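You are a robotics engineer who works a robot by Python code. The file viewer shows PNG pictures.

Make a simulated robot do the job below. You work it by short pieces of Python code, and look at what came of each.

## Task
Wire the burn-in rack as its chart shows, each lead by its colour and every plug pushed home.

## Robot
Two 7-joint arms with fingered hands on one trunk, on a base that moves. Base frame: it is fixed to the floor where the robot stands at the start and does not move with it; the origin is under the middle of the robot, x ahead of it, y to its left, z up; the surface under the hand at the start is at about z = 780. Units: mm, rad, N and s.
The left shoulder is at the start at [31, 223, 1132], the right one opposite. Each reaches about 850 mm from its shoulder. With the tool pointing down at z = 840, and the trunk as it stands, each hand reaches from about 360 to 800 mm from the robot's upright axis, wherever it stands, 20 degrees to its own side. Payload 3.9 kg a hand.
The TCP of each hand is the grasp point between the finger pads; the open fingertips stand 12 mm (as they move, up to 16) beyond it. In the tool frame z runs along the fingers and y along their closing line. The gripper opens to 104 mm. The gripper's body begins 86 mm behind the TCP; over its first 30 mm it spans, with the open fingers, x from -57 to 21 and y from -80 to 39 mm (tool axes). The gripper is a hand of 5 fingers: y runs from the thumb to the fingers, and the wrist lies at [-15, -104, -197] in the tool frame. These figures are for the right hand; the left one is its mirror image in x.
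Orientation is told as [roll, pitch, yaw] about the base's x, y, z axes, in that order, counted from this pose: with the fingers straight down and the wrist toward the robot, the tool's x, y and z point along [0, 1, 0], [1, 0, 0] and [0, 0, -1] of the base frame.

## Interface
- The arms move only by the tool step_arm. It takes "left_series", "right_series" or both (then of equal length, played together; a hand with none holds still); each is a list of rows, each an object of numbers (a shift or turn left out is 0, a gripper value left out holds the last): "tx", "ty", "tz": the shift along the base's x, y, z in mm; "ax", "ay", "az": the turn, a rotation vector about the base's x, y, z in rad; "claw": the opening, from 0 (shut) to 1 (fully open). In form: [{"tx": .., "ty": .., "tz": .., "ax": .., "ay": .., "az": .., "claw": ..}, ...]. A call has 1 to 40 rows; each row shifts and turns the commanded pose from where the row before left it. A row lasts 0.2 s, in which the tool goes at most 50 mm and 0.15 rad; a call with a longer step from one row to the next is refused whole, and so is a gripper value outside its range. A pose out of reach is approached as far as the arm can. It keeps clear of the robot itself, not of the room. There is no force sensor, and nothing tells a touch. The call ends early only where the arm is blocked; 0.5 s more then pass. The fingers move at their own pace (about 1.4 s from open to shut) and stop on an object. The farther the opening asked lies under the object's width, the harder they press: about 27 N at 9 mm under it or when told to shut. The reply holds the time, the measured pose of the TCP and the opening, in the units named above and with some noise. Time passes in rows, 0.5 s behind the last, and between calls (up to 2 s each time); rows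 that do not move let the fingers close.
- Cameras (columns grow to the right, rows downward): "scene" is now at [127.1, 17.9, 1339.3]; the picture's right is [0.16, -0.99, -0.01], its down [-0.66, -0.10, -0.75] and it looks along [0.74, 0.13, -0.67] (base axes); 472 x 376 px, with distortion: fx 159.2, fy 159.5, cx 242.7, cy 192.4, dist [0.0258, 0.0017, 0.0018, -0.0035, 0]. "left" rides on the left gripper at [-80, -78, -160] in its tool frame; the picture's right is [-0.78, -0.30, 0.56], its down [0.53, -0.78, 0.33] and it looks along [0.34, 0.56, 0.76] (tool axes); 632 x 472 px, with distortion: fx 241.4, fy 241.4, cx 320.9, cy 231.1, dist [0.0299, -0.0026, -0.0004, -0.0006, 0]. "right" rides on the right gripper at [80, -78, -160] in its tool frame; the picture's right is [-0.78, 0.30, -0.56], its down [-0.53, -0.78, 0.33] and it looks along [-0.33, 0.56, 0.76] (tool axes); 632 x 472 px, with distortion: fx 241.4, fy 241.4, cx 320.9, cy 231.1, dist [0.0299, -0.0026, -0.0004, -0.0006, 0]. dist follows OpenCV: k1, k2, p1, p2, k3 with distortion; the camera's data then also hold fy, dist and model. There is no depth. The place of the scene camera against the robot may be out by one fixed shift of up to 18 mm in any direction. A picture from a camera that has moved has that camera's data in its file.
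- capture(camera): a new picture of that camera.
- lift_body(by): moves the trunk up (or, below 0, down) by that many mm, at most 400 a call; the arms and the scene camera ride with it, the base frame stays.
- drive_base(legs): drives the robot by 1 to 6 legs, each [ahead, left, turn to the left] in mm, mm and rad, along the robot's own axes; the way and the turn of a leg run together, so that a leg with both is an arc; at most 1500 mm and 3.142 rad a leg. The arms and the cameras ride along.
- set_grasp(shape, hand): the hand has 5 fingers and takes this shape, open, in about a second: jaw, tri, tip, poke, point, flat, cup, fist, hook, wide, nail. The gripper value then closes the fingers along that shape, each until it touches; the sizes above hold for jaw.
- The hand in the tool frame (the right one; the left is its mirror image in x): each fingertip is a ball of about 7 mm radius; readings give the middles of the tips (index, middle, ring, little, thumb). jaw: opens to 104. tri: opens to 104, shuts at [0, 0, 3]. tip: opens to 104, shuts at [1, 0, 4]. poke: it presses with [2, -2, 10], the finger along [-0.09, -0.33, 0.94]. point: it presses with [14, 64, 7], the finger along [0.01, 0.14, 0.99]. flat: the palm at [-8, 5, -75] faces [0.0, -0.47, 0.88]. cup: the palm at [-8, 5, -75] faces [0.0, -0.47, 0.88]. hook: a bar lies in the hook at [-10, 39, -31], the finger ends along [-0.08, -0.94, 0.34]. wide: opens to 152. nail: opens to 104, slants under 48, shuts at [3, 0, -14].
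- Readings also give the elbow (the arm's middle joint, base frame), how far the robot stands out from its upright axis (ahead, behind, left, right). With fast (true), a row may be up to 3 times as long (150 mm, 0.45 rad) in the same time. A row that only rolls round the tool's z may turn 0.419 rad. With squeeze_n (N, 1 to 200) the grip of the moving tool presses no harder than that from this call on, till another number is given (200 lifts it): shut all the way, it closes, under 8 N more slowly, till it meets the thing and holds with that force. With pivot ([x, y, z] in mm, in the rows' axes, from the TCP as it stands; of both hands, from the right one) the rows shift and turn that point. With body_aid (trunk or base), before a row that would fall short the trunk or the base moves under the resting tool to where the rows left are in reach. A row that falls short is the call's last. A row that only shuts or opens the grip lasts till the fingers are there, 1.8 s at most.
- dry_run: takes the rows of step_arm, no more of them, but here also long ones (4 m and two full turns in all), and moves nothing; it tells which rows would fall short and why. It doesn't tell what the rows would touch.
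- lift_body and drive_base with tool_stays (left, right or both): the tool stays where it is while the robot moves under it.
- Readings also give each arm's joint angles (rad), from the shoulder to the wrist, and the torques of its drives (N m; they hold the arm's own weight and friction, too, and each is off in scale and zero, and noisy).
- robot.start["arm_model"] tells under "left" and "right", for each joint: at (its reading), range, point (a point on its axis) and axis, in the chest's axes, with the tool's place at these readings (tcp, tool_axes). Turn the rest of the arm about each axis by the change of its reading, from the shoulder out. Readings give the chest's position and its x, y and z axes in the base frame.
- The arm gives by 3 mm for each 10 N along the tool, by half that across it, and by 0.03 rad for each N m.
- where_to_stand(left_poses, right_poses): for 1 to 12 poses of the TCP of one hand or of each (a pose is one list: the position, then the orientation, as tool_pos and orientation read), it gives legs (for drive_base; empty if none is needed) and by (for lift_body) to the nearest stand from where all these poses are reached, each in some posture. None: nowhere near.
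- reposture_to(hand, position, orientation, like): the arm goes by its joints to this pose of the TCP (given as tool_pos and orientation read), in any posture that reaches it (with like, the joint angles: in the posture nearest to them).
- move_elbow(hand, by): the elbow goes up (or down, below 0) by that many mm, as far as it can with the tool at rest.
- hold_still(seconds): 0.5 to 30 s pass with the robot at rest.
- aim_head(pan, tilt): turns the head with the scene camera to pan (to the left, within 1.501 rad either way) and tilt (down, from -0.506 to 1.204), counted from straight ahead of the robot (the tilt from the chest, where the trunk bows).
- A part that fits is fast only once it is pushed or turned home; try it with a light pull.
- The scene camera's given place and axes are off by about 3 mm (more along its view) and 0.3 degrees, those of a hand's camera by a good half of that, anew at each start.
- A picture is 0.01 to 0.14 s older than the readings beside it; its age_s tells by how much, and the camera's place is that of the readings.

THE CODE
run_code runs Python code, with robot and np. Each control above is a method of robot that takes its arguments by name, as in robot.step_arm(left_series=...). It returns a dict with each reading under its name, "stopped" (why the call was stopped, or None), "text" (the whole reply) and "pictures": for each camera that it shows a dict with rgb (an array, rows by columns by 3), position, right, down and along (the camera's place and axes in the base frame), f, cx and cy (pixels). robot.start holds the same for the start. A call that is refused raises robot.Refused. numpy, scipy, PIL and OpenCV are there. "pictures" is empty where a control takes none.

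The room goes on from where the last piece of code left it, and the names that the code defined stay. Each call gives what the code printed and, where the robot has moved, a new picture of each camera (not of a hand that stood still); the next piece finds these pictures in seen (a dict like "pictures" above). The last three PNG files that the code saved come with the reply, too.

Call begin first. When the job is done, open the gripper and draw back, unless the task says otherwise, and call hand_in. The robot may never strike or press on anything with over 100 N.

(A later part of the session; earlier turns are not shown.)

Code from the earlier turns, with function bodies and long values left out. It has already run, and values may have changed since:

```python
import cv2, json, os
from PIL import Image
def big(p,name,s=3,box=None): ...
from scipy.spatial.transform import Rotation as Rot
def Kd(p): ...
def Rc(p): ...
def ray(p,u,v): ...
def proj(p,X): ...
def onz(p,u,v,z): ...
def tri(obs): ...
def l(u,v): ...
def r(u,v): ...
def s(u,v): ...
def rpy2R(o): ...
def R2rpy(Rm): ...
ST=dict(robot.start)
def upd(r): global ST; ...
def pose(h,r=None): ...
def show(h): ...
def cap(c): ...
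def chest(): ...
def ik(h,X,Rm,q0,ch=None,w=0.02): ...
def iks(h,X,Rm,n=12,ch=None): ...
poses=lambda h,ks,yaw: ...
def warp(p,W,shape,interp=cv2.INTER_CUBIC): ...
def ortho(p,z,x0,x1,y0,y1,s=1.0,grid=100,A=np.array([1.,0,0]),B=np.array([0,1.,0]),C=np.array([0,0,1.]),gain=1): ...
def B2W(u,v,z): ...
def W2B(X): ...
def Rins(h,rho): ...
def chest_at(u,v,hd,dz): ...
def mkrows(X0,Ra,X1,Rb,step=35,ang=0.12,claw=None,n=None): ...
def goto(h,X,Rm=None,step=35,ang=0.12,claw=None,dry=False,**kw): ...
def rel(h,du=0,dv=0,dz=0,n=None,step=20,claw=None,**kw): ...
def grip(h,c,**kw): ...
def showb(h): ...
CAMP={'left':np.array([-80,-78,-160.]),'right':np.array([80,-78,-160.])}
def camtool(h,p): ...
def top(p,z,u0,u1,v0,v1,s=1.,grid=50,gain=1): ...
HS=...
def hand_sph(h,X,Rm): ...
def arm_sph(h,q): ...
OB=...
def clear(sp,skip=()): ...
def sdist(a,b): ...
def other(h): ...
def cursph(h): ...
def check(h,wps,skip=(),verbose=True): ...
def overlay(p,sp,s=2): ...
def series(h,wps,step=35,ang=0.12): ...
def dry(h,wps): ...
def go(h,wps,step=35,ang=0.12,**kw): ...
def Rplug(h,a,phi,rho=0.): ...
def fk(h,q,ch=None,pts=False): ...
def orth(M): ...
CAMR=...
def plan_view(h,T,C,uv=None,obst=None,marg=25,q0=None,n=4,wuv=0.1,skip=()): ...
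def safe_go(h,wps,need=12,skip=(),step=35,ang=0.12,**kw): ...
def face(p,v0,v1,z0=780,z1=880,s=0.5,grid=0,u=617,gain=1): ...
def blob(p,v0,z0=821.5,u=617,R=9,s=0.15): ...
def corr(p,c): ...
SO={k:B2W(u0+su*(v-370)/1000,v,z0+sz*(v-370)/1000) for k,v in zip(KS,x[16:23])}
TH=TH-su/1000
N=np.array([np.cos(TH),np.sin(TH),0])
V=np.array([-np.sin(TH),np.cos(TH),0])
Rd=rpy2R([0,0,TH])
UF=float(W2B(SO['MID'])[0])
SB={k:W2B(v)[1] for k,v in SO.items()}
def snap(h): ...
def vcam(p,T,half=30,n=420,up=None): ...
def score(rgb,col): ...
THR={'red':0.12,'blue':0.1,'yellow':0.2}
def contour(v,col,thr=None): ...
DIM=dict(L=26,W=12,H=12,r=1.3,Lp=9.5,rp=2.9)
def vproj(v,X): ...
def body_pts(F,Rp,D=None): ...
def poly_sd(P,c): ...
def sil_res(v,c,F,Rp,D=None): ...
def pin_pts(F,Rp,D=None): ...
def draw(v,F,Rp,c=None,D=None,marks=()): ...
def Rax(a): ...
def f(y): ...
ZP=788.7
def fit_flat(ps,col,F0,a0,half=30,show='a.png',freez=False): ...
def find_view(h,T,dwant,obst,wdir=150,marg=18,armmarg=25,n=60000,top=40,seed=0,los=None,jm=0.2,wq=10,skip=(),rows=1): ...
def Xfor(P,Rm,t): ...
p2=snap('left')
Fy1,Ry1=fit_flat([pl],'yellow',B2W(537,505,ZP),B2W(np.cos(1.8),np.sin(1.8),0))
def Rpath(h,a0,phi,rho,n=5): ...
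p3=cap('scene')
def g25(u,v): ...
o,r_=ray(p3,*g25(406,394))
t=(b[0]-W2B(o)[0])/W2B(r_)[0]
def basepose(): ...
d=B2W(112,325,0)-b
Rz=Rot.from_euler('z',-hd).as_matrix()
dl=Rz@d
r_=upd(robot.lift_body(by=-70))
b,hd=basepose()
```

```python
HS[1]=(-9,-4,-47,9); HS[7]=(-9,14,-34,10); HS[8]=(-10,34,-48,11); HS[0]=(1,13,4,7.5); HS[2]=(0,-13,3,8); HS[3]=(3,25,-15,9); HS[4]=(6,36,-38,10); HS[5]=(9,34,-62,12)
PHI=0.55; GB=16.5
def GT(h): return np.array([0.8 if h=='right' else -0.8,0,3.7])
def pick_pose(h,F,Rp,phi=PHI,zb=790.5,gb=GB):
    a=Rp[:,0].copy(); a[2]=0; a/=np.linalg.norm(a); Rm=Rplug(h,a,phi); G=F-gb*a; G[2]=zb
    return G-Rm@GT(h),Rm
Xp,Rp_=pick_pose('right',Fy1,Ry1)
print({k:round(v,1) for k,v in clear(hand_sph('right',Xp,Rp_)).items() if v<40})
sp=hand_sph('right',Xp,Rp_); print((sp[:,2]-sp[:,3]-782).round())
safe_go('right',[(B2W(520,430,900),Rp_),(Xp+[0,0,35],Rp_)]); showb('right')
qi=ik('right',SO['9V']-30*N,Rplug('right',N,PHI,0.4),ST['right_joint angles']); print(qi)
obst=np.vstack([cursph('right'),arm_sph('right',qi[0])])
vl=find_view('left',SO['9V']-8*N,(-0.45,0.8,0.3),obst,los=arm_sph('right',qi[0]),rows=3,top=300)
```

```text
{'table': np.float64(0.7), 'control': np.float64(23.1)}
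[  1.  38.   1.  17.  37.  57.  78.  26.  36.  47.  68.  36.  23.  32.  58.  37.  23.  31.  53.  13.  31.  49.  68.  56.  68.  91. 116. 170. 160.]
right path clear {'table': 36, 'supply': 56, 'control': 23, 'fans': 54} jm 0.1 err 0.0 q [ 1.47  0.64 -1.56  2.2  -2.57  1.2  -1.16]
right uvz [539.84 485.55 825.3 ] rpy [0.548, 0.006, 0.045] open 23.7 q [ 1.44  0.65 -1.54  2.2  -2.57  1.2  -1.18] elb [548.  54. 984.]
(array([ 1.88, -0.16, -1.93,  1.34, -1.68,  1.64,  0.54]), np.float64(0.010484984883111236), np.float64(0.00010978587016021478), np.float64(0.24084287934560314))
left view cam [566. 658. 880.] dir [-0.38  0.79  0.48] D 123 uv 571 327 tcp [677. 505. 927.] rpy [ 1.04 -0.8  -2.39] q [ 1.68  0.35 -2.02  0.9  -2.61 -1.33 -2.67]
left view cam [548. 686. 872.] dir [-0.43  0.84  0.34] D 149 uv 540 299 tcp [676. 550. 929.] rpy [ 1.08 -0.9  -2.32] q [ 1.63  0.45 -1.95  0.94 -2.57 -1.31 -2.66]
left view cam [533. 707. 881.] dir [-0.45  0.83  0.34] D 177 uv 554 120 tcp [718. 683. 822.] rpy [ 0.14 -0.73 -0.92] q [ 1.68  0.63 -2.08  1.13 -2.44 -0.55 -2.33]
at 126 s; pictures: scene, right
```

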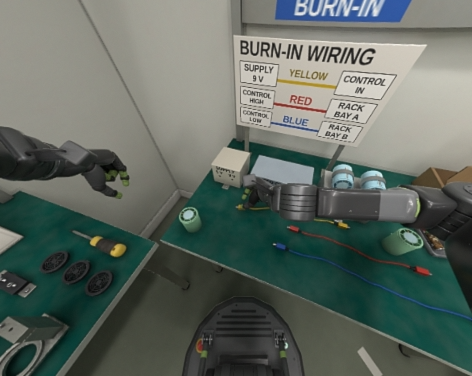

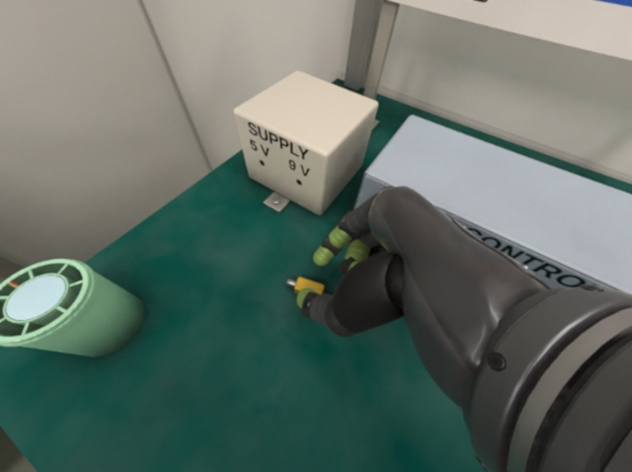

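```python
def check_joint(h,q1,skip=()):
    q0=np.array(ST[h+'_joint angles']); ot=cursph(other(h)); worst={}
    for t in np.linspace(0,1,25):
        sp=arm_sph(h,q0+(np.array(q1)-q0)*t); c=clear(sp,skip); c['arm']=sdist(sp,ot)
        for k,v in c.items(): worst[k]=min(worst.get(k,1e9),v)
    print('joint path',{k:round(v) for k,v in worst.items() if v<90}); return min(worst.values())
def campred(h,X,Rm):
    R2=Rm@CAMR[h]; return {'position':X+Rm@CAMP[h],'right':R2[:,0],'down':R2[:,1],'along':R2[:,2],'f':241.4,'fy':241.4,'cx':320.9,'cy':231.1,'dist':np.array([0.0299,-0.0026,0,0,0])}
T=B2W(585,535,810)
vl=find_view('left',T,(-0.3,0.85,0.33),obst,los=np.zeros((0,4)),rows=6,top=400,n=150000,wq=30,marg=22)
for X,Rm,q in vl: print(proj(campred('left',X,Rm),[SO['9V'],Fy1]).round().tolist())
```

```text
left view cam [505. 737. 885.] dir [-0.35  0.88  0.32] D 230 uv 554 71 tcp [685. 707. 815.] rpy [ 0.17 -0.63 -1.  ] q [ 1.77  0.69 -2.21  1.18 -2.55 -0.61 -2.27]
left view cam [520. 730. 907.] dir [-0.29  0.86  0.43] D 227 uv 568 88 tcp [696. 695. 831.] rpy [ 0.19 -0.58 -1.06] q [ 1.85  0.62 -2.28  1.15 -2.58 -0.62 -2.18]
left view cam [491. 710. 896.] dir [-0.44  0.81  0.4 ] D 216 uv 555 79 tcp [677. 698. 838.] rpy [ 0.33 -0.62 -1.03] q [ 1.79  0.8  -2.1   1.41 -2.5  -0.36 -2.47]
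left view cam [502. 692. 890.] dir [-0.43  0.81  0.41] D 195 uv 568 369 tcp [649. 572. 937.] rpy [ 0.67 -1.21 -1.92] q [ 1.58  0.6  -1.89  1.13 -2.48 -1.21 -2.44]
left view cam [503. 697. 902.] dir [-0.4   0.8   0.45] D 204 uv 570 384 tcp [655. 580. 937.] rpy [ 0.36 -1.25 -1.62] q [ 1.59  0.6  -1.9   1.12 -2.45 -1.19 -2.34]
left view cam [479. 707. 855.] dir [-0.51  0.83  0.22] D 207 uv 534 76 tcp [666. 697. 800.] rpy [ 0.17 -0.73 -0.87] q [ 1.55  0.84 -1.9   1.38 -2.45 -0.4  -2.53]
[[476.0, 111.0], [757.0, -19.0]]
[[489.0, 128.0], [772.0, 3.0]]
[[475.0, 127.0], [783.0, -35.0]]
[[488.0, 403.0], [765.0, 344.0]]
[[487.0, 408.0], [774.0, 382.0]]
[[453.0, 118.0], [764.0, -24.0]]
at 126 s; pictures: none, as the robot has not moved
```

```python
vl=find_view('left',Fy1+[0,0,10],(-0.3,0.8,0.5),cursph('right'),los=np.zeros((0,4)),rows=5,top=400,n=150000,wq=50,marg=22,wdir=100)
```

```text
left view cam [499. 606. 869.] dir [-0.28  0.79  0.54] D 129 uv 562 372 tcp [424. 432. 824.] rpy [0.99 0.32 2.89] q [ 1.49  0.6  -1.56  1.83 -0.88  1.32  0.19]
left view cam [511. 599. 889.] dir [-0.18  0.71  0.68] D 133 uv 557 73 tcp [417. 428. 879.] rpy [1.62 0.93 3.07] q [ 1.29  0.79 -1.35  1.98 -0.86  1.16 -0.57]
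left view cam [429. 685. 924.] dir [-0.44  0.74  0.51] D 245 uv 561 92 tcp [590. 700. 815.] rpy [ 0.06 -0.42 -0.71] q [ 2.03  0.93 -2.35  1.75 -2.37 -0.08 -2.35]
left view cam [505. 614. 858.] dir [-0.24  0.85  0.46] D 129 uv 533 333 tcp [431. 437. 821.] rpy [1.1  0.48 2.9 ] q [ 1.42  0.66 -1.51  1.85 -0.92  1.27  0.01]
left view cam [448. 630. 973.] dir [-0.38  0.54  0.75] D 232 uv 553 85 tcp [557. 697. 826.] rpy [ 0.11 -0.04 -0.51] q [ 1.76  0.98 -1.75  1.89 -1.95  0.8  -2.75]
at 126 s; pictures: none, as the robot has not moved
```

```python
Rv=rpy2R([0.2,-0.1,-0.55]); Xv=B2W(560,725,815)
print(proj(campred('left',Xv,Rv),[SO['9V'],Fy1]).round(),W2B(Xv+Rv@CAMP['left']))
if safe_go('left',[(B2W(540,740,920),Rv),(Xv,Rv)]):
    showb('left'); pl=snap('left'); pr=snap('right')
    Fy1,Ry1=fit_flat([pl,pr],'yellow',Fy1,Ry1[:,0],freez=True)
    Image.fromarray(overlay(pl,cursph('right'))).save('b.png')
    for p in (pl,pr):
        b=blob(p,SB['9V'],820.6,UF); print(b and W2B(b[0]))
```

```text
[[400.  66.]
 [606.   2.]] [437.03 651.35 947.43]
left path clear {'table': 50, 'supply': 57} jm 0.03 err 0.0 q [ 1.77  1.03 -1.83  1.89 -2.07  0.68 -2.76]
left uvz [561.35 725.51 815.2 ] rpy [0.196, -0.096, -0.547] open 23.7 q [ 1.36  1.02 -1.29  1.89 -2.1   0.9  -2.92] elb [ 162.  869. 1002.]
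yellow front [536.28 505.34 788.46] dir deg 120.0 med res 1.33
[620.27 559.71 818.85]
[620.27 560.12 823.04]
at 128 s; pictures: scene, left, a.png, b.png
```

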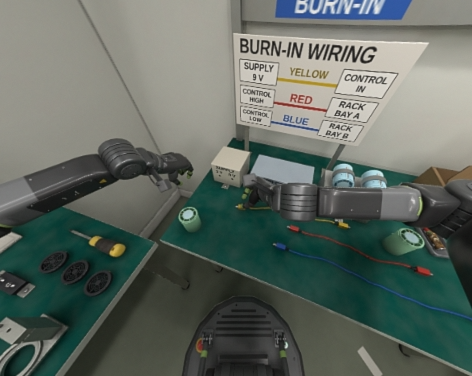

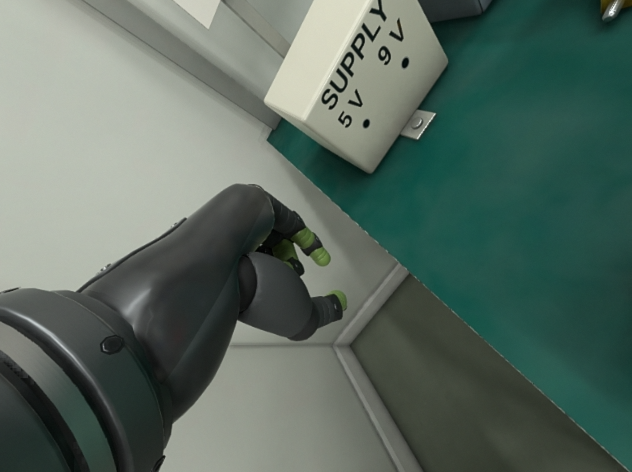

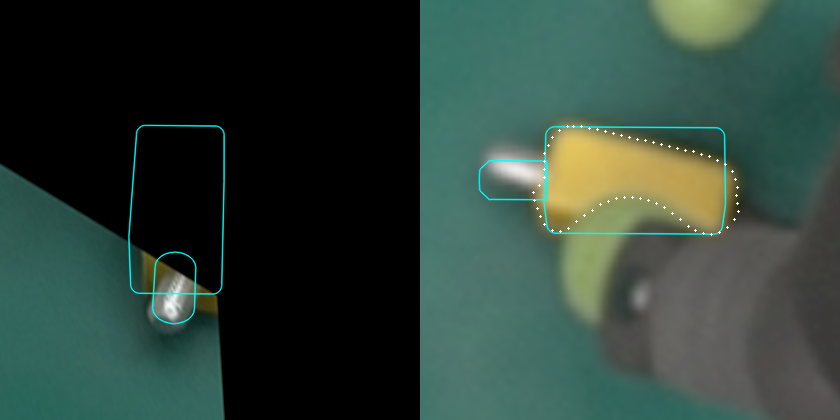

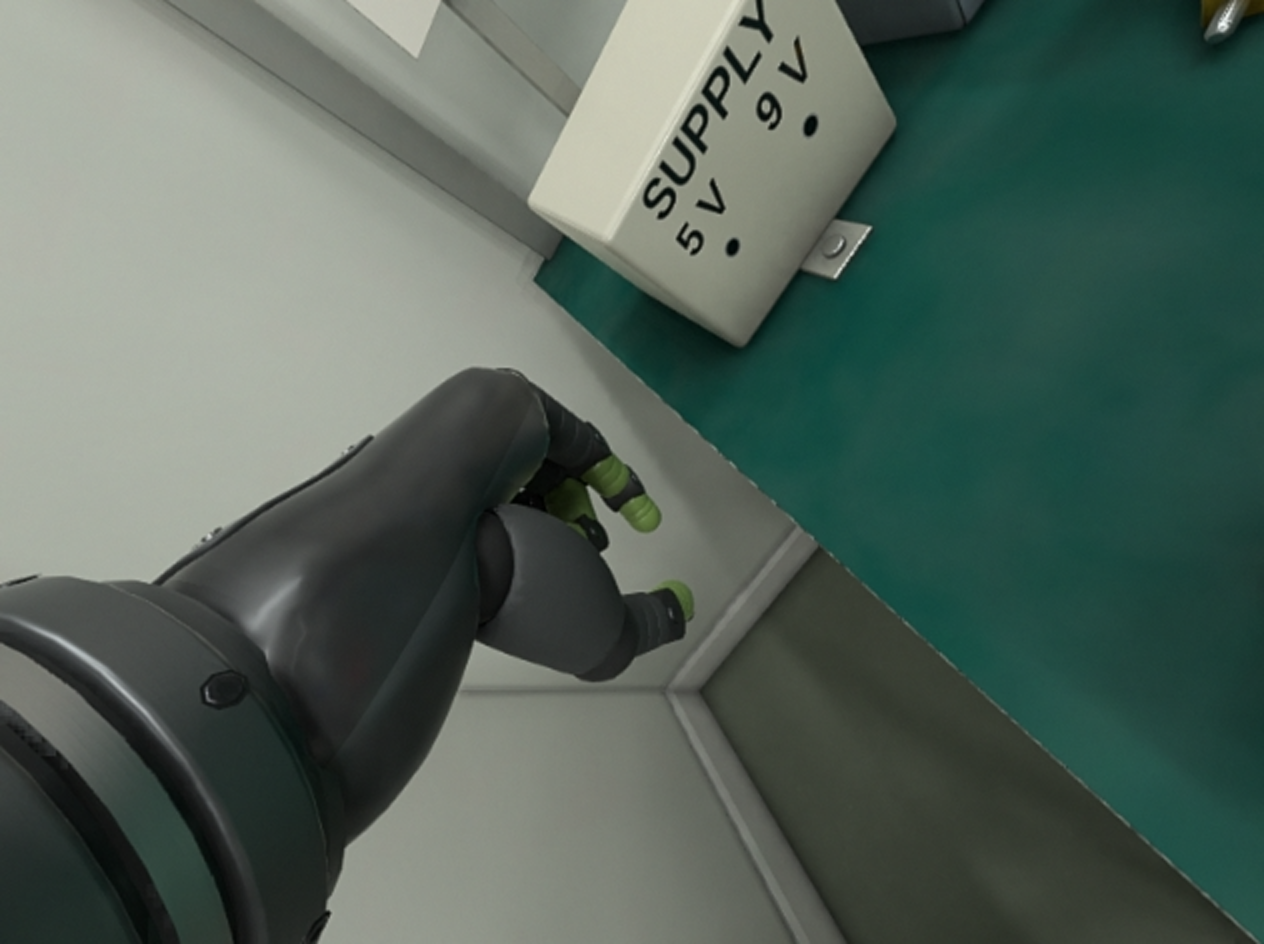

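```python
def sock_uv(p,k):
    w=W2B(SO[k]); b=blob(p,w[1],w[2],w[0]); return None if b is None else proj(p,b[0])
X9,e=tri([(p,*sock_uv(p,'9V')) for p in (pl,pr)]); print(W2B(X9),e,W2B(X9-SO['9V']))
def contour(v,col,thr=None,hullonly=True):
    s_=cv2.GaussianBlur(score(v['rgb'],col),(0,0),1.5); m=(s_>(thr or THR[col])).astype(np.uint8)
    k=int(5/v['mmpx'])|1; m2=cv2.morphologyEx(m,cv2.MORPH_OPEN,cv2.getStructuringElement(cv2.MORPH_ELLIPSE,(k,k)))
    n,lab,st,cen=cv2.connectedComponentsWithStats(m2)
    if n<2: return None
    i=1+np.argmax(st[1:,4]); keep=cv2.dilate((lab==i).astype(np.uint8),np.ones((k//2|1,k//2|1),np.uint8))&m
    c=max(cv2.findContours(keep,cv2.RETR_EXTERNAL,cv2.CHAIN_APPROX_NONE)[0],key=len)[:,0].astype(float)[::3]
    bad=cv2.dilate((v['rgb'].sum(2)==0).astype(np.uint8),np.ones((15,15),np.uint8))
    ok=bad[c[:,1].astype(int),c[:,0].astype(int)]==0
    if hullonly: ok&=poly_sd(c,c)*v['mmpx']>-0.5
    return c[ok] if ok.sum()>5 else None
Fy1,Ry1=fit_flat([pr],'yellow',B2W(535.3,504.2,ZP),B2W(np.cos(1.827),np.sin(1.827),0))
v=vcam(pl,Fy1); Image.fromarray(draw(v,Fy1,Ry1)).save('b.png')
```

```text
[620.49 560.55 820.49] [1.54 1.54] [ 0.22 -0.25 -0.12]
yellow front [537.23 505.84 788.7 ] dir deg 106.1 med res 0.17
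at 128 s; pictures: a.png, b.png
```

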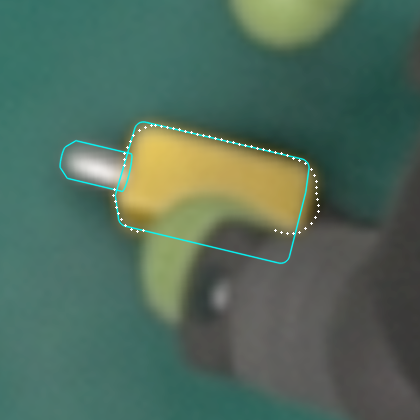

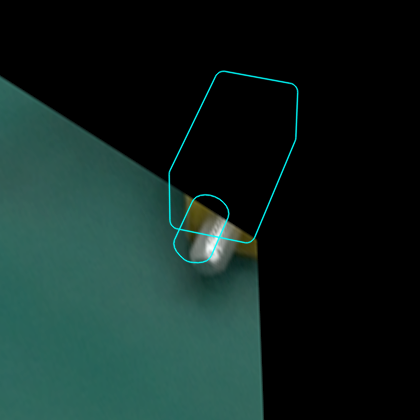

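```python
def jac(h):
    q=np.array(ST[h+'_joint angles']); X,Rm,P=fk(h,q,pts=True); J=np.zeros((6,7))
    for i in range(7):
        dq=np.zeros(7); dq[i]=1e-4; X2,R2=fk(h,q+dq); J[:3,i]=(X2-X)/1e-4/1000; J[3:,i]=Rot.from_matrix(R2@Rm.T).as_rotvec()/1e-4
    return J
def tq(h): return np.array(ST[h+'_joint torques'],float)
def force(h,t0): return W2B(np.linalg.lstsq(jac(h)[:3].T,tq(h)-t0,rcond=None)[0])
Xp,Rp_=pick_pose('right',Fy1,Ry1)
go('right',[(Xp+[0,0,18],Rp_)],step=10); go('right',[(Xp+[0,0,7],Rp_)],step=5)
t0=tq('right'); print(W2B(pose('right')[0]-Xp),t0)
for i in range(8):
    rel('right',dz=-1,n=1); print(i,W2B(pose('right')[0]-Xp),force('right',t0),ST['right_fingertips'][0],ST['right_fingertips'][4])
pr=snap('right'); Fy1b,Ry1b=fit_flat([pr],'yellow',Fy1,Ry1[:,0])
```

```text
[0.94 1.11 5.26] [12.32  0.35  6.62  1.47 -0.78 -0.48  0.06]
0 [0.82 1.19 5.26] [-0.53 -1.97  1.99] [0.0, 18.7, 4.1] [-0.2, -20.3, 2.8]
1 [ 0.14 -0.39  5.66] [-0.13 -2.52  1.01] [0.0, 18.7, 4.1] [-0.2, -20.3, 2.8]
2 [-1.42  0.19  4.56] [-0.51 -2.87  1.3 ] [0.0, 18.7, 4.1] [-0.2, -20.3, 2.8]
3 [-0.63  0.36  2.86] [-0.01 -0.26 -0.02] [0.0, 18.7, 4.1] [-0.2, -20.3, 2.8]
4 [-0.68 -0.36  1.86] [-1.16 -3.88  1.86] [0.0, 18.7, 4.1] [-0.2, -20.3, 2.8]
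5 [-0.76 -0.48  1.76] [-0.87 -3.64  1.95] [0.0, 18.7, 4.1] [-0.2, -20.3, 2.8]
6 [-0.32  0.33 -0.24] [-0.16 -2.84  0.87] [0.0, 18.7, 4.1] [-0.2, -20.3, 2.8]
7 [ 0.29  0.36 -0.14] [-0.35 -0.9   0.98] [0.0, 18.7, 4.1] [-0.2, -20.3, 2.8]
yellow front [536.86 504.59 788.7 ] dir deg 106.0 med res 0.36
at 134 s; pictures: scene, right, a.png
```

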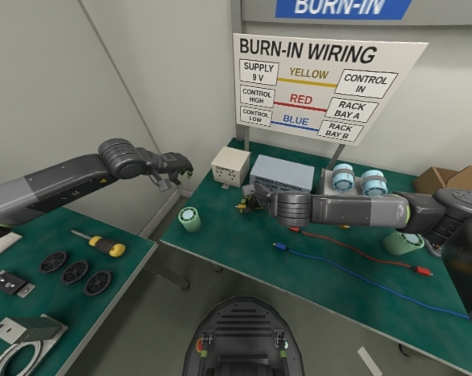

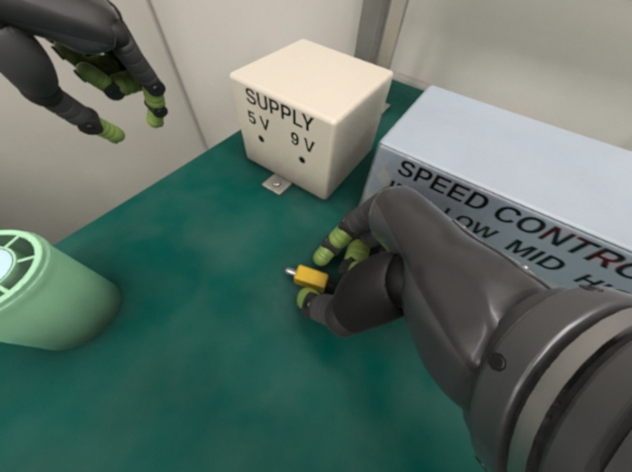

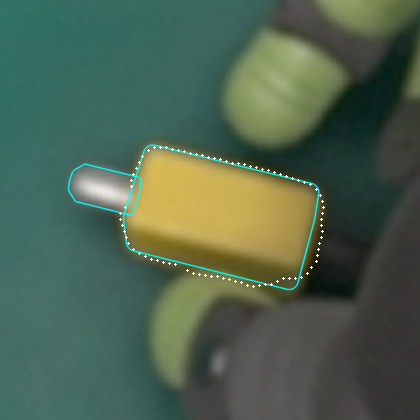

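```python
for i in range(4):
    rel('right',dz=-1,n=1); print(i,W2B(pose('right')[0]-Xp),force('right',t0),ST['right_fingertips'][0],ST['right_fingertips'][4])
    if force('right',t0)[2]<-5 or force('right',t0)[2]>7: break
pr=snap('right'); Fy1b,Ry1b=fit_flat([pr],'yellow',Fy1,Ry1[:,0])
```

```text
0 [ 0.29  0.36 -0.34] [-0.82 -3.32  0.2 ] [0.0, 18.7, 4.1] [-0.2, -20.3, 2.8]
1 [ 0.25  0.04 -0.64] [ 0.32  1.57 -4.01] [0.0, 18.7, 4.1] [0.3, -18.9, 3.9]
2 [ 0.37  1.4  -0.84] [ 0.14 -0.55 -4.16] [0.0, 18.7, 4.1] [0.3, -18.9, 3.9]
3 [ 0.1   1.24 -0.84] [ 0.59 -0.48 -5.34] [0.0, 18.7, 4.1] [0.3, -18.9, 3.9]
yellow front [536.33 504.53 788.7 ] dir deg 106.8 med res 0.3
at 136 s; pictures: scene, a.png
```

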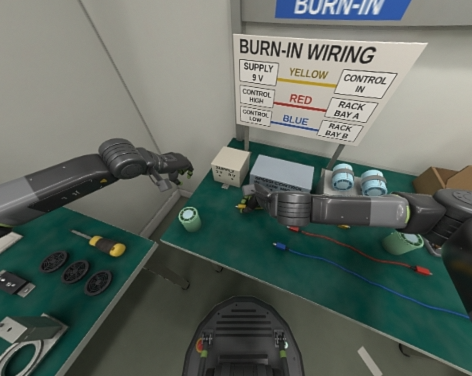

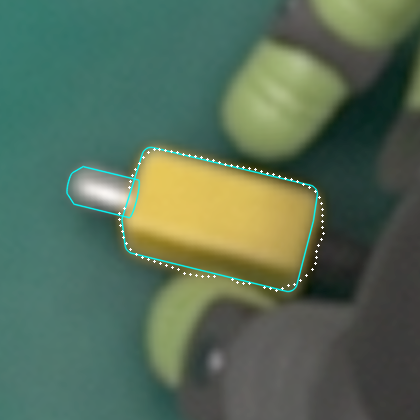

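```python
rel('right',dz=2.6,n=1); print(W2B(pose('right')[0]-Xp),force('right',t0))
grip('right',0.0,squeeze_n=12); print(ST['right_opening'],ST['right_fingertips'][0],ST['right_fingertips'][4]); pa=snap('right')
grip('right',0.0,squeeze_n=200); rel('right',n=3); print(ST['right_opening'],ST['right_fingertips'][0],ST['right_fingertips'][4]); pb=snap('right')
rel('right',dz=12,n=3); print(ST['right_opening'],ST['right_fingertips'][0],ST['right_fingertips'][4]); pc=snap('right')
def handview(p,half=30,n=420): 
    return vcam(p,p['X']+p['R']@np.array([5 if p['h']=='right' else -5,0,6.]),half,n,up=-p['R'][:,2])
Image.fromarray(np.hstack([handview(p)['rgb'] for p in (pr,pa,pb,pc)])).save('a.png')
```

```text
[ 0.57  1.44 -0.64] [-0.82 -1.29 -0.97]
6.1 [0.3, 10.3, 3.5] [1.2, -11.7, 2.9]
3.9 [0.3, 10.3, 3.5] [2.2, -10.9, 2.8]
5.3 [0.8, 11.1, 3.7] [-0.3, -10.6, 3.3]
at 140 s; pictures: scene, right, a.png
```

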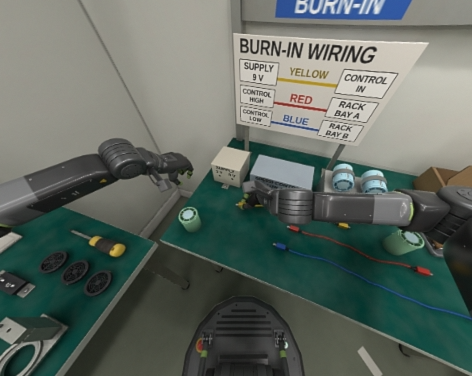

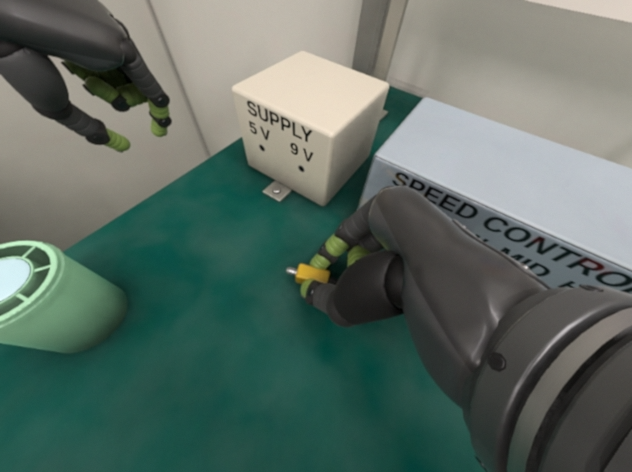

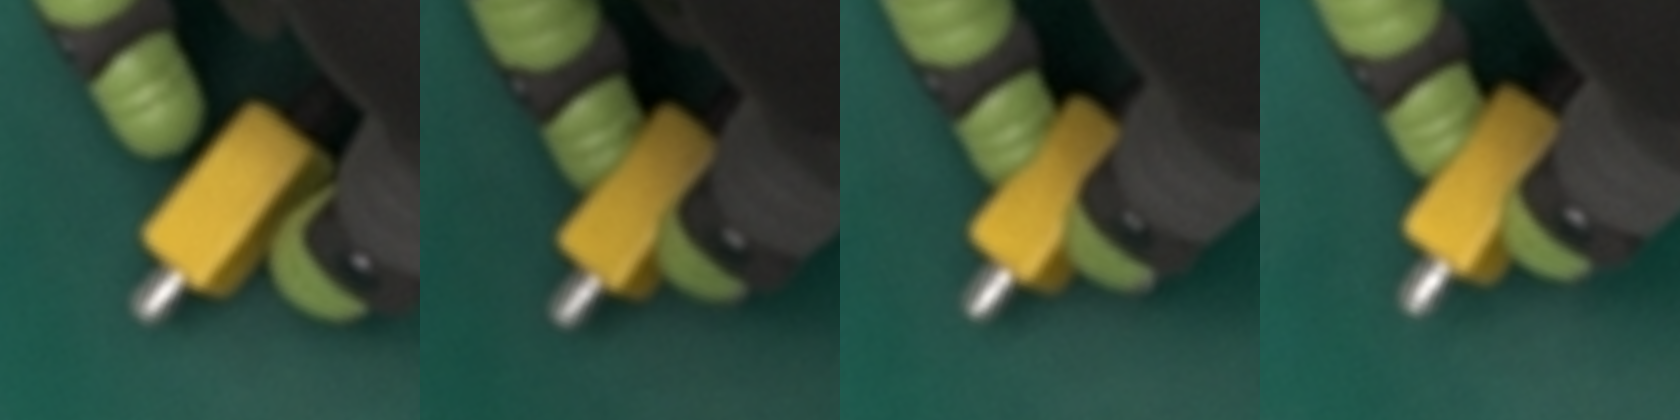

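```python
RHO=0.35; Ri=Rplug('right',N,PHI,RHO)
def Xins(h,k,Ri,gap): return SO[k]-(gap+DIM['Lp']+GB)*N-Ri@GT(h)
Rs=Rpath('right',Ry1[:,0],PHI,RHO,3)
wps=[(pose('right')[0]+[0,0,15],pose('right')[1]),(B2W(530,525,825),Rs[1]),(Xins('right','9V',Ri,45),Ri)]
check('right',wps+[(Xins('right','9V',Ri,-9.5),Ri)])
if safe_go('right',wps,need=10,step=12,ang=0.07):
    showb('right'); pr=snap('right'); pl=snap('left')
    Image.fromarray(np.hstack([handview(pc)['rgb'],handview(pr)['rgb'],vcam(pl,pr['X']+10*N)['rgb']])).save('a.png')
    Image.fromarray(overlay(pl,cursph('right'))).save('b.png')
```

```text
right path clear {'table': 25, 'supply': 9, 'control': 19, 'fans': 48, 'm1': 37, 'm2': 60, 'arm': -18} jm 0.18 err 0.0 q [ 1.88 -0.18 -1.94  1.27 -1.66  1.67  0.47]
right path clear {'table': 25, 'supply': 51, 'control': 19, 'fans': 48, 'm1': 37, 'm2': 60, 'arm': -18} jm 0.18 err 0.0 q [ 1.92 -0.23 -1.94  1.4  -1.6   1.68  0.63]
NOT MOVED -18 every row is in reach
right fingertips at the last pose, as now bent (base frame): [[652.0, 422.0, 817.0], [611.0, 426.0, 868.0], [594.0, 433.0, 865.0], [582.0, 437.0, 864.0], [655.0, 443.0, 825.0]]
at 140 s; pictures: scene
```

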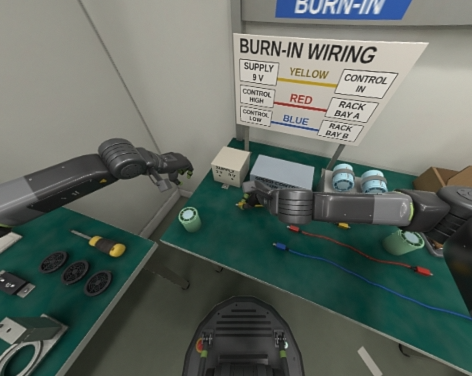

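```python
qi=ik('right',Xins('right','9V',Ri,20),Ri,[1.88,-0.18,-1.94,1.27,-1.66,1.67,0.47])[0]
obst=np.vstack([arm_sph('right',ik('right',Xins('right','9V',Ri,g),Ri,qi)[0]) for g in (45,0,-10)])
vl=find_view('left',SO['9V']-10*N,(-0.42,0.85,0.28),obst,los=arm_sph('right',qi),rows=6,top=400,n=200000,wq=40,marg=20,wdir=200)
```

```text
left view cam [532. 714. 881.] dir [-0.43  0.84  0.33] D 183 uv 571 64 tcp [725. 684. 884.] rpy [ 0.74 -0.72 -1.4 ] q [ 1.65  0.73 -1.87  1.25 -2.54 -0.53 -2.74]
left view cam [531. 716. 856.] dir [-0.45  0.87  0.2 ] D 178 uv 560 73 tcp [722. 694. 823.] rpy [ 0.28 -0.82 -1.01] q [ 1.58  0.67 -1.95  1.11 -2.43 -0.6  -2.5 ]
left view cam [539. 716. 892.] dir [-0.38  0.84  0.38] D 185 uv 566 99 tcp [714. 697. 807.] rpy [ 0.05 -0.6  -0.84] q [ 1.77  0.6  -2.23  1.1  -2.5  -0.54 -2.13]
left view cam [535. 719. 892.] dir [-0.4   0.84  0.38] D 189 uv 571 62 tcp [724. 701. 847.] rpy [ 0.41 -0.64 -1.11] q [ 1.77  0.66 -2.11  1.18 -2.5  -0.49 -2.45]
left view cam [543. 730. 869.] dir [-0.35  0.9   0.26] D 189 uv 541 59 tcp [724. 696. 805.] rpy [ 0.19 -0.66 -1.03] q [ 1.69  0.55 -2.19  0.96 -2.52 -0.7  -2.24]
left view cam [533. 732. 875.] dir [-0.39  0.88  0.28] D 196 uv 561 129 tcp [713. 694. 808.] rpy [-0.08 -0.76 -0.8 ] q [ 1.64  0.6  -2.12  0.99 -2.46 -0.72 -2.14]
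at 140 s; pictures: none, as the robot has not moved
```

```python
Xv,Rv,qv=vl[1]
safe_go('left',[(B2W(590,790,890),pose('left')[1])]); showb('left')
Xpre=Xv+B2W(-25,80,60); qpre,e1,e2,m=ik('left',Xpre,Rv,qv); print(qpre,e1,m)
if check_joint('left',qpre)>40:
    upd(robot.reposture_to(hand='left',position=Xpre.tolist(),orientation=R2rpy(Rv).tolist(),like=qpre.tolist())); showb('left')
```

```text
left path clear {} jm 0.0 err 4.0 q [ 2.33  0.89 -2.39  1.71 -1.58  0.47 -3.  ]
NOT MOVED 71 left hand would fall short: row 2 (row 2: joint 7 at its end (1 is at the shoulder); short by 30.0 mm and 0.0 rad; another posture of the arm reaches the last pose; with body_aid the robot looks for a place from which the rows are in reach)
left fingertips at the last pose, as now bent (base frame): [[758.0, 638.0, 887.0], [735.0, 651.0, 937.0], [738.0, 665.0, 948.0], [742.0, 674.0, 956.0], [727.0, 657.0, 885.0]]
left uvz [562.26 726.01 815.5 ] rpy [0.196, -0.096, -0.547] open 23.7 q [ 1.36  1.02 -1.29  1.89 -2.1   0.9  -2.92] elb [ 162.  869. 1001.]
[ 1.75  0.77 -2.09  1.06 -2.52 -0.75 -2.29] 0.0026479486030550796 0.3464516891909888
joint path {'table': 50, 'supply': 52, 'm1': 63, 'ltable': 66}
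left uvz [697.66 774.09 882.3 ] rpy [0.28, -0.821, -1.009] open 23.7 q [ 1.74  0.78 -2.05  1.06 -2.56 -0.74 -2.27] elb [ 241.  841. 1053.]
at 143 s; pictures: scene, left
```

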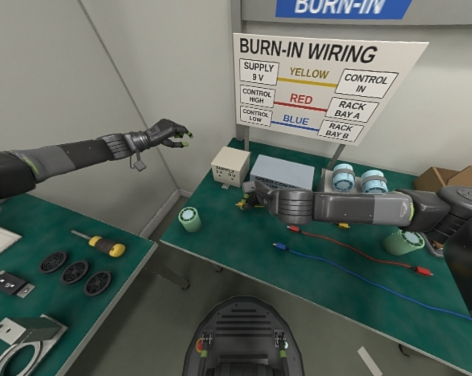

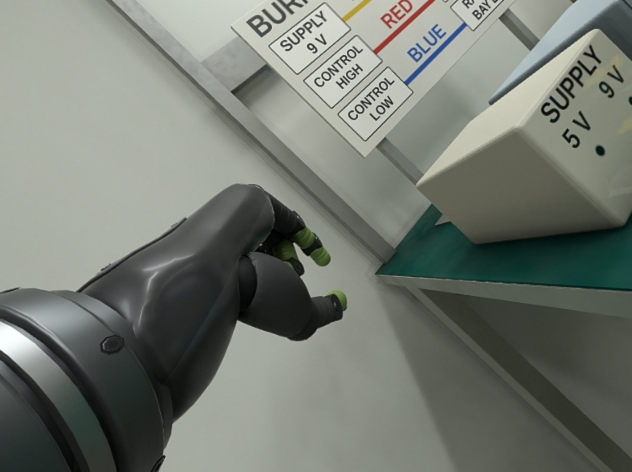

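```python
wps=[(pose('right')[0]+[0,0,15],pose('right')[1]),(B2W(530,525,825),Rs[1]),(Xins('right','9V',Ri,35),Ri)]
if safe_go('right',wps,need=10,step=12,ang=0.07):
    showb('right'); pr=snap('right')
    safe_go('left',[(Xv,Rv)],step=20); showb('left'); pl=snap('left')
    Image.fromarray(np.hstack([handview(pc)['rgb'],handview(pr)['rgb'],vcam(pl,pr['X']+10*N)['rgb']])).save('a.png')
    Image.fromarray(overlay(pl,cursph('right'))).save('b.png')
```

```text
right path clear {'table': 25, 'supply': 51, 'control': 19, 'fans': 48, 'm1': 42, 'm2': 59} jm 0.19 err 0.0 q [ 1.92 -0.21 -1.95  1.39 -1.61  1.68  0.61]
right uvz [556.45 560.66 823.3 ] rpy [0.548, 0.346, -1.785] open 4.8 q [ 1.62 -0.15 -1.62  1.39 -1.99  1.99  0.53] elb [ 513.  308. 1029.]
left path clear {'table': 33, 'supply': 33, 'ltable': 53} jm 0.37 err 0.0 q [ 1.58  0.67 -1.95  1.11 -2.43 -0.6  -2.51]
left uvz [721.91 694.52 822.6 ] rpy [0.281, -0.812, -1.01] open 23.7 q [ 1.57  0.67 -1.92  1.11 -2.47 -0.58 -2.48] elb [ 271.  823. 1014.]
at 152 s; pictures: scene, right, left, a.png, b.png
```

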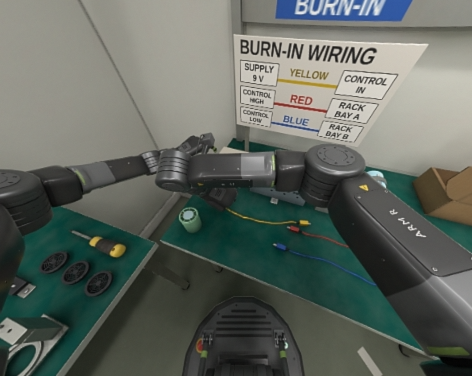

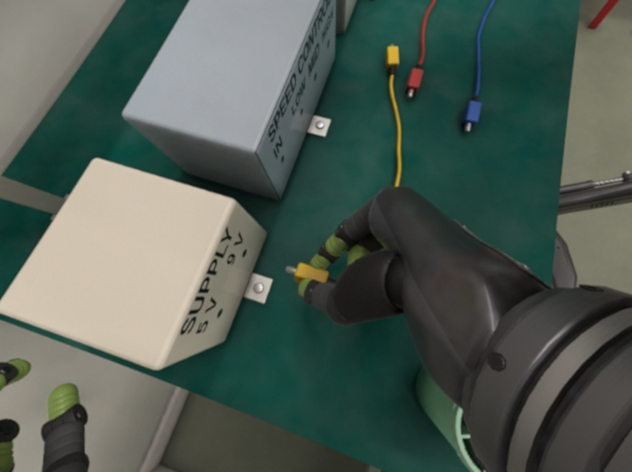

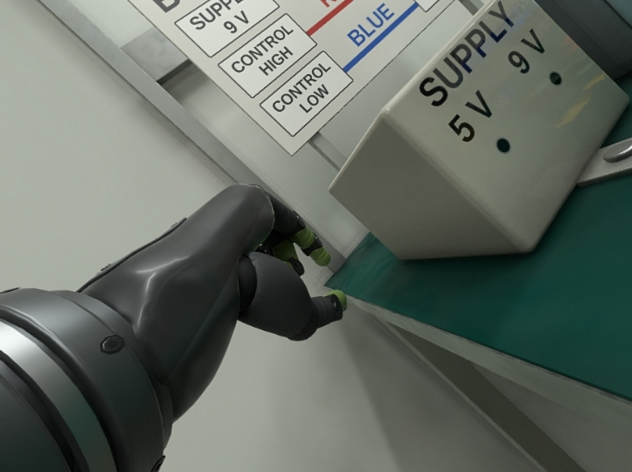

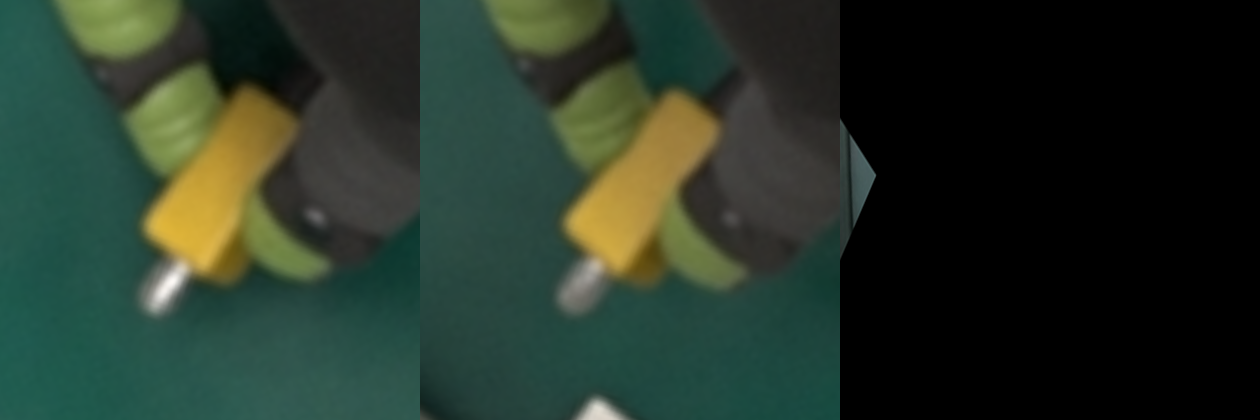

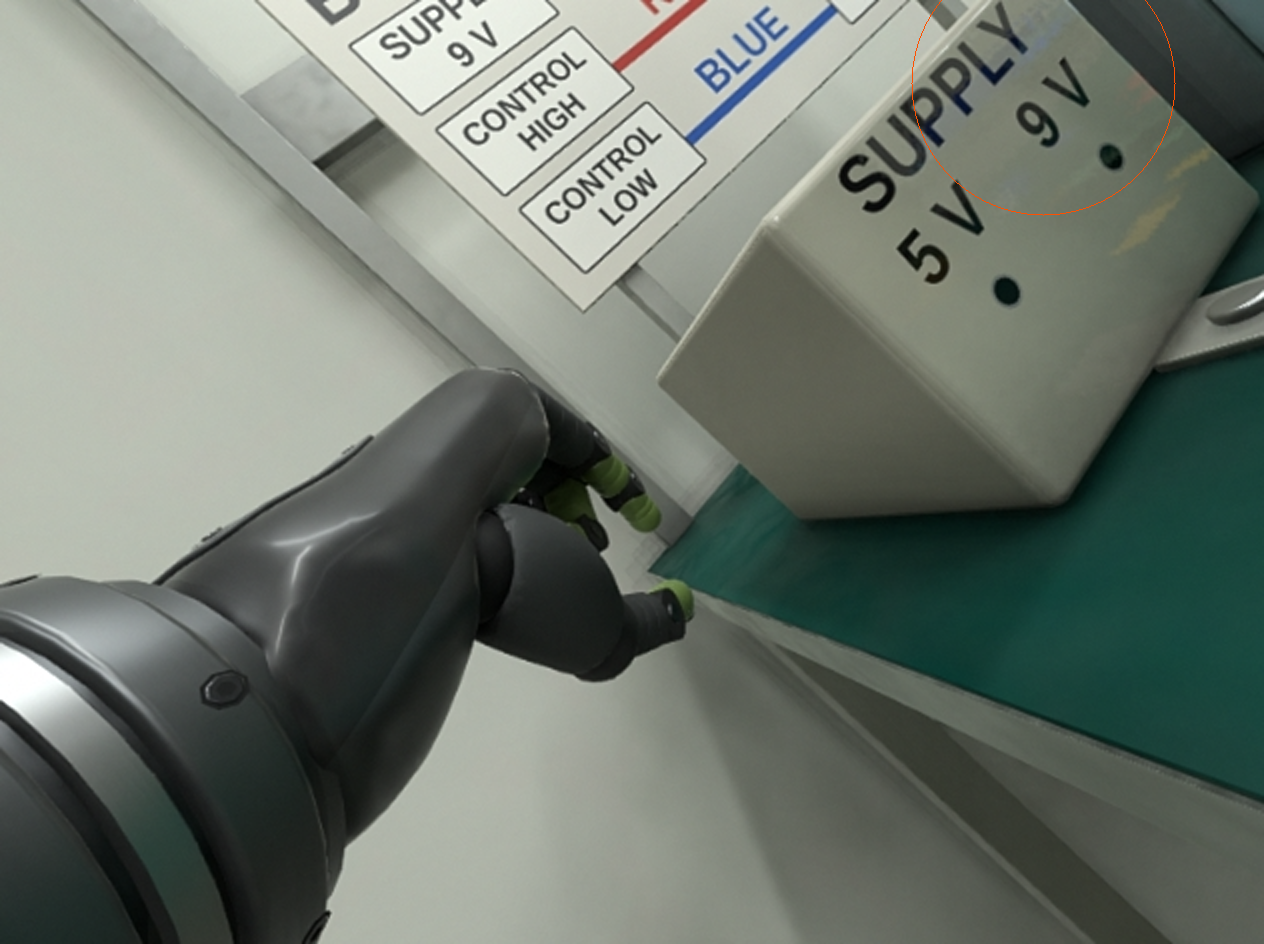

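```python
upd(robot.move_elbow(hand='right',by=45)); showb('right')
vl=find_view('left',SO['9V']-38*N,(-0.3,0.87,0.3),obst,los=np.zeros((0,4)),rows=8,top=600,n=300000,wq=40,marg=18,wdir=200,jm=0.15)
for X,Rm,q in vl: print(proj(campred('left',X,Rm),[SO['9V'],SO['9V']-50*N]).round().tolist())
```

```text
right uvz [556.47 560.56 823.2 ] rpy [0.549, 0.349, -1.783] open 5.9 q [ 1.79 -0.17 -1.81  1.4  -1.76  1.82  0.59] elb [ 516.  314. 1078.]
left view cam [536. 696. 866.] dir [-0.31  0.9   0.3 ] D 150 uv 556 172 tcp [683. 582. 922.] rpy [ 1.13 -0.76 -2.15] q [ 1.63  0.6  -1.88  1.14 -2.62 -1.05 -2.84]
left view cam [516. 726. 865.] dir [-0.36  0.9   0.24] D 184 uv 569 67 tcp [704. 692. 827.] rpy [ 0.3  -0.77 -1.09] q [ 1.65  0.69 -2.03  1.15 -2.48 -0.64 -2.45]
left view cam [509. 711. 858.] dir [-0.43  0.88  0.22] D 172 uv 570 126 tcp [698. 674. 829.] rpy [ 0.15 -0.91 -0.97] q [ 1.54  0.71 -1.91  1.18 -2.42 -0.67 -2.48]
left view cam [541. 692. 878.] dir [-0.27  0.88  0.39] D 149 uv 530 180 tcp [684. 563. 911.] rpy [ 1.   -0.66 -2.13] q [ 1.73  0.54 -2.01  1.13 -2.66 -1.04 -2.78]
left view cam [535. 685. 885.] dir [-0.32  0.84  0.44] D 148 uv 572 225 tcp [682. 561. 921.] rpy [ 0.95 -0.79 -2.09] q [ 1.71  0.55 -1.98  1.13 -2.61 -1.06 -2.7 ]
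left view cam [507. 732. 870.] dir [-0.39  0.89  0.25] D 194 uv 538 106 tcp [695. 682. 849.] rpy [ 0.43 -0.81 -1.28] q [ 1.66  0.71 -2.02  1.17 -2.52 -0.74 -2.51]
left view cam [536. 694. 881.] dir [-0.3   0.87  0.39] D 154 uv 530 199 tcp [679. 565. 912.] rpy [ 0.96 -0.7  -2.11] q [ 1.73  0.55 -2.02  1.13 -2.65 -1.06 -2.74]
left view cam [527. 744. 877.] dir [-0.28  0.92  0.28] D 200 uv 540 73 tcp [707. 670. 889.] rpy [ 0.82 -0.71 -1.68] q [ 1.71  0.67 -2.01  1.11 -2.59 -0.86 -2.69]
[[517.0, 238.0], [583.0, 142.0]]
[[499.0, 115.0], [617.0, 35.0]]
[[500.0, 162.0], [616.0, 103.0]]
[[493.0, 244.0], [553.0, 153.0]]
[[518.0, 283.0], [606.0, 200.0]]
[[484.0, 147.0], [572.0, 82.0]]
[[490.0, 257.0], [553.0, 175.0]]
[[496.0, 131.0], [570.0, 40.0]]
at 153 s; pictures: scene
```

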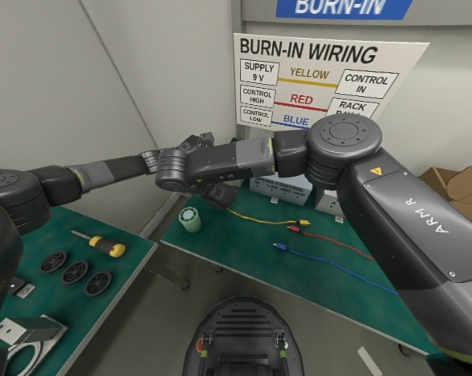

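```python
Xv,Rv,qv=vl[2]
safe_go('left',[(Xv,Rv)],step=15); showb('left')
rel('right',du=18,step=6); showb('right')
pl=snap('left'); pr=snap('right')
T=SO['9V']-22*N
Image.fromarray(np.hstack([vcam(pl,T,40,700)['rgb'],vcam(pr,T,40,700,up=V)['rgb']])).save('a.png')
```

```text
left path clear {'table': 28, 'supply': 19, 'ltable': 40} jm 0.45 err 0.0 q [ 1.54  0.71 -1.91  1.18 -2.42 -0.67 -2.48]
left uvz [698.56 673.82 830.6 ] rpy [0.152, -0.91, -0.971] open 23.7 q [ 1.55  0.72 -1.92  1.19 -2.4  -0.67 -2.48] elb [ 257.  829. 1012.]
right uvz [574.38 560.54 824.9 ] rpy [0.552, 0.348, -1.783] open 5.9 q [ 1.73 -0.15 -1.74  1.35 -1.86  1.86  0.53] elb [ 516.  311. 1060.]
at 155 s; pictures: scene, right, left, a.png
```

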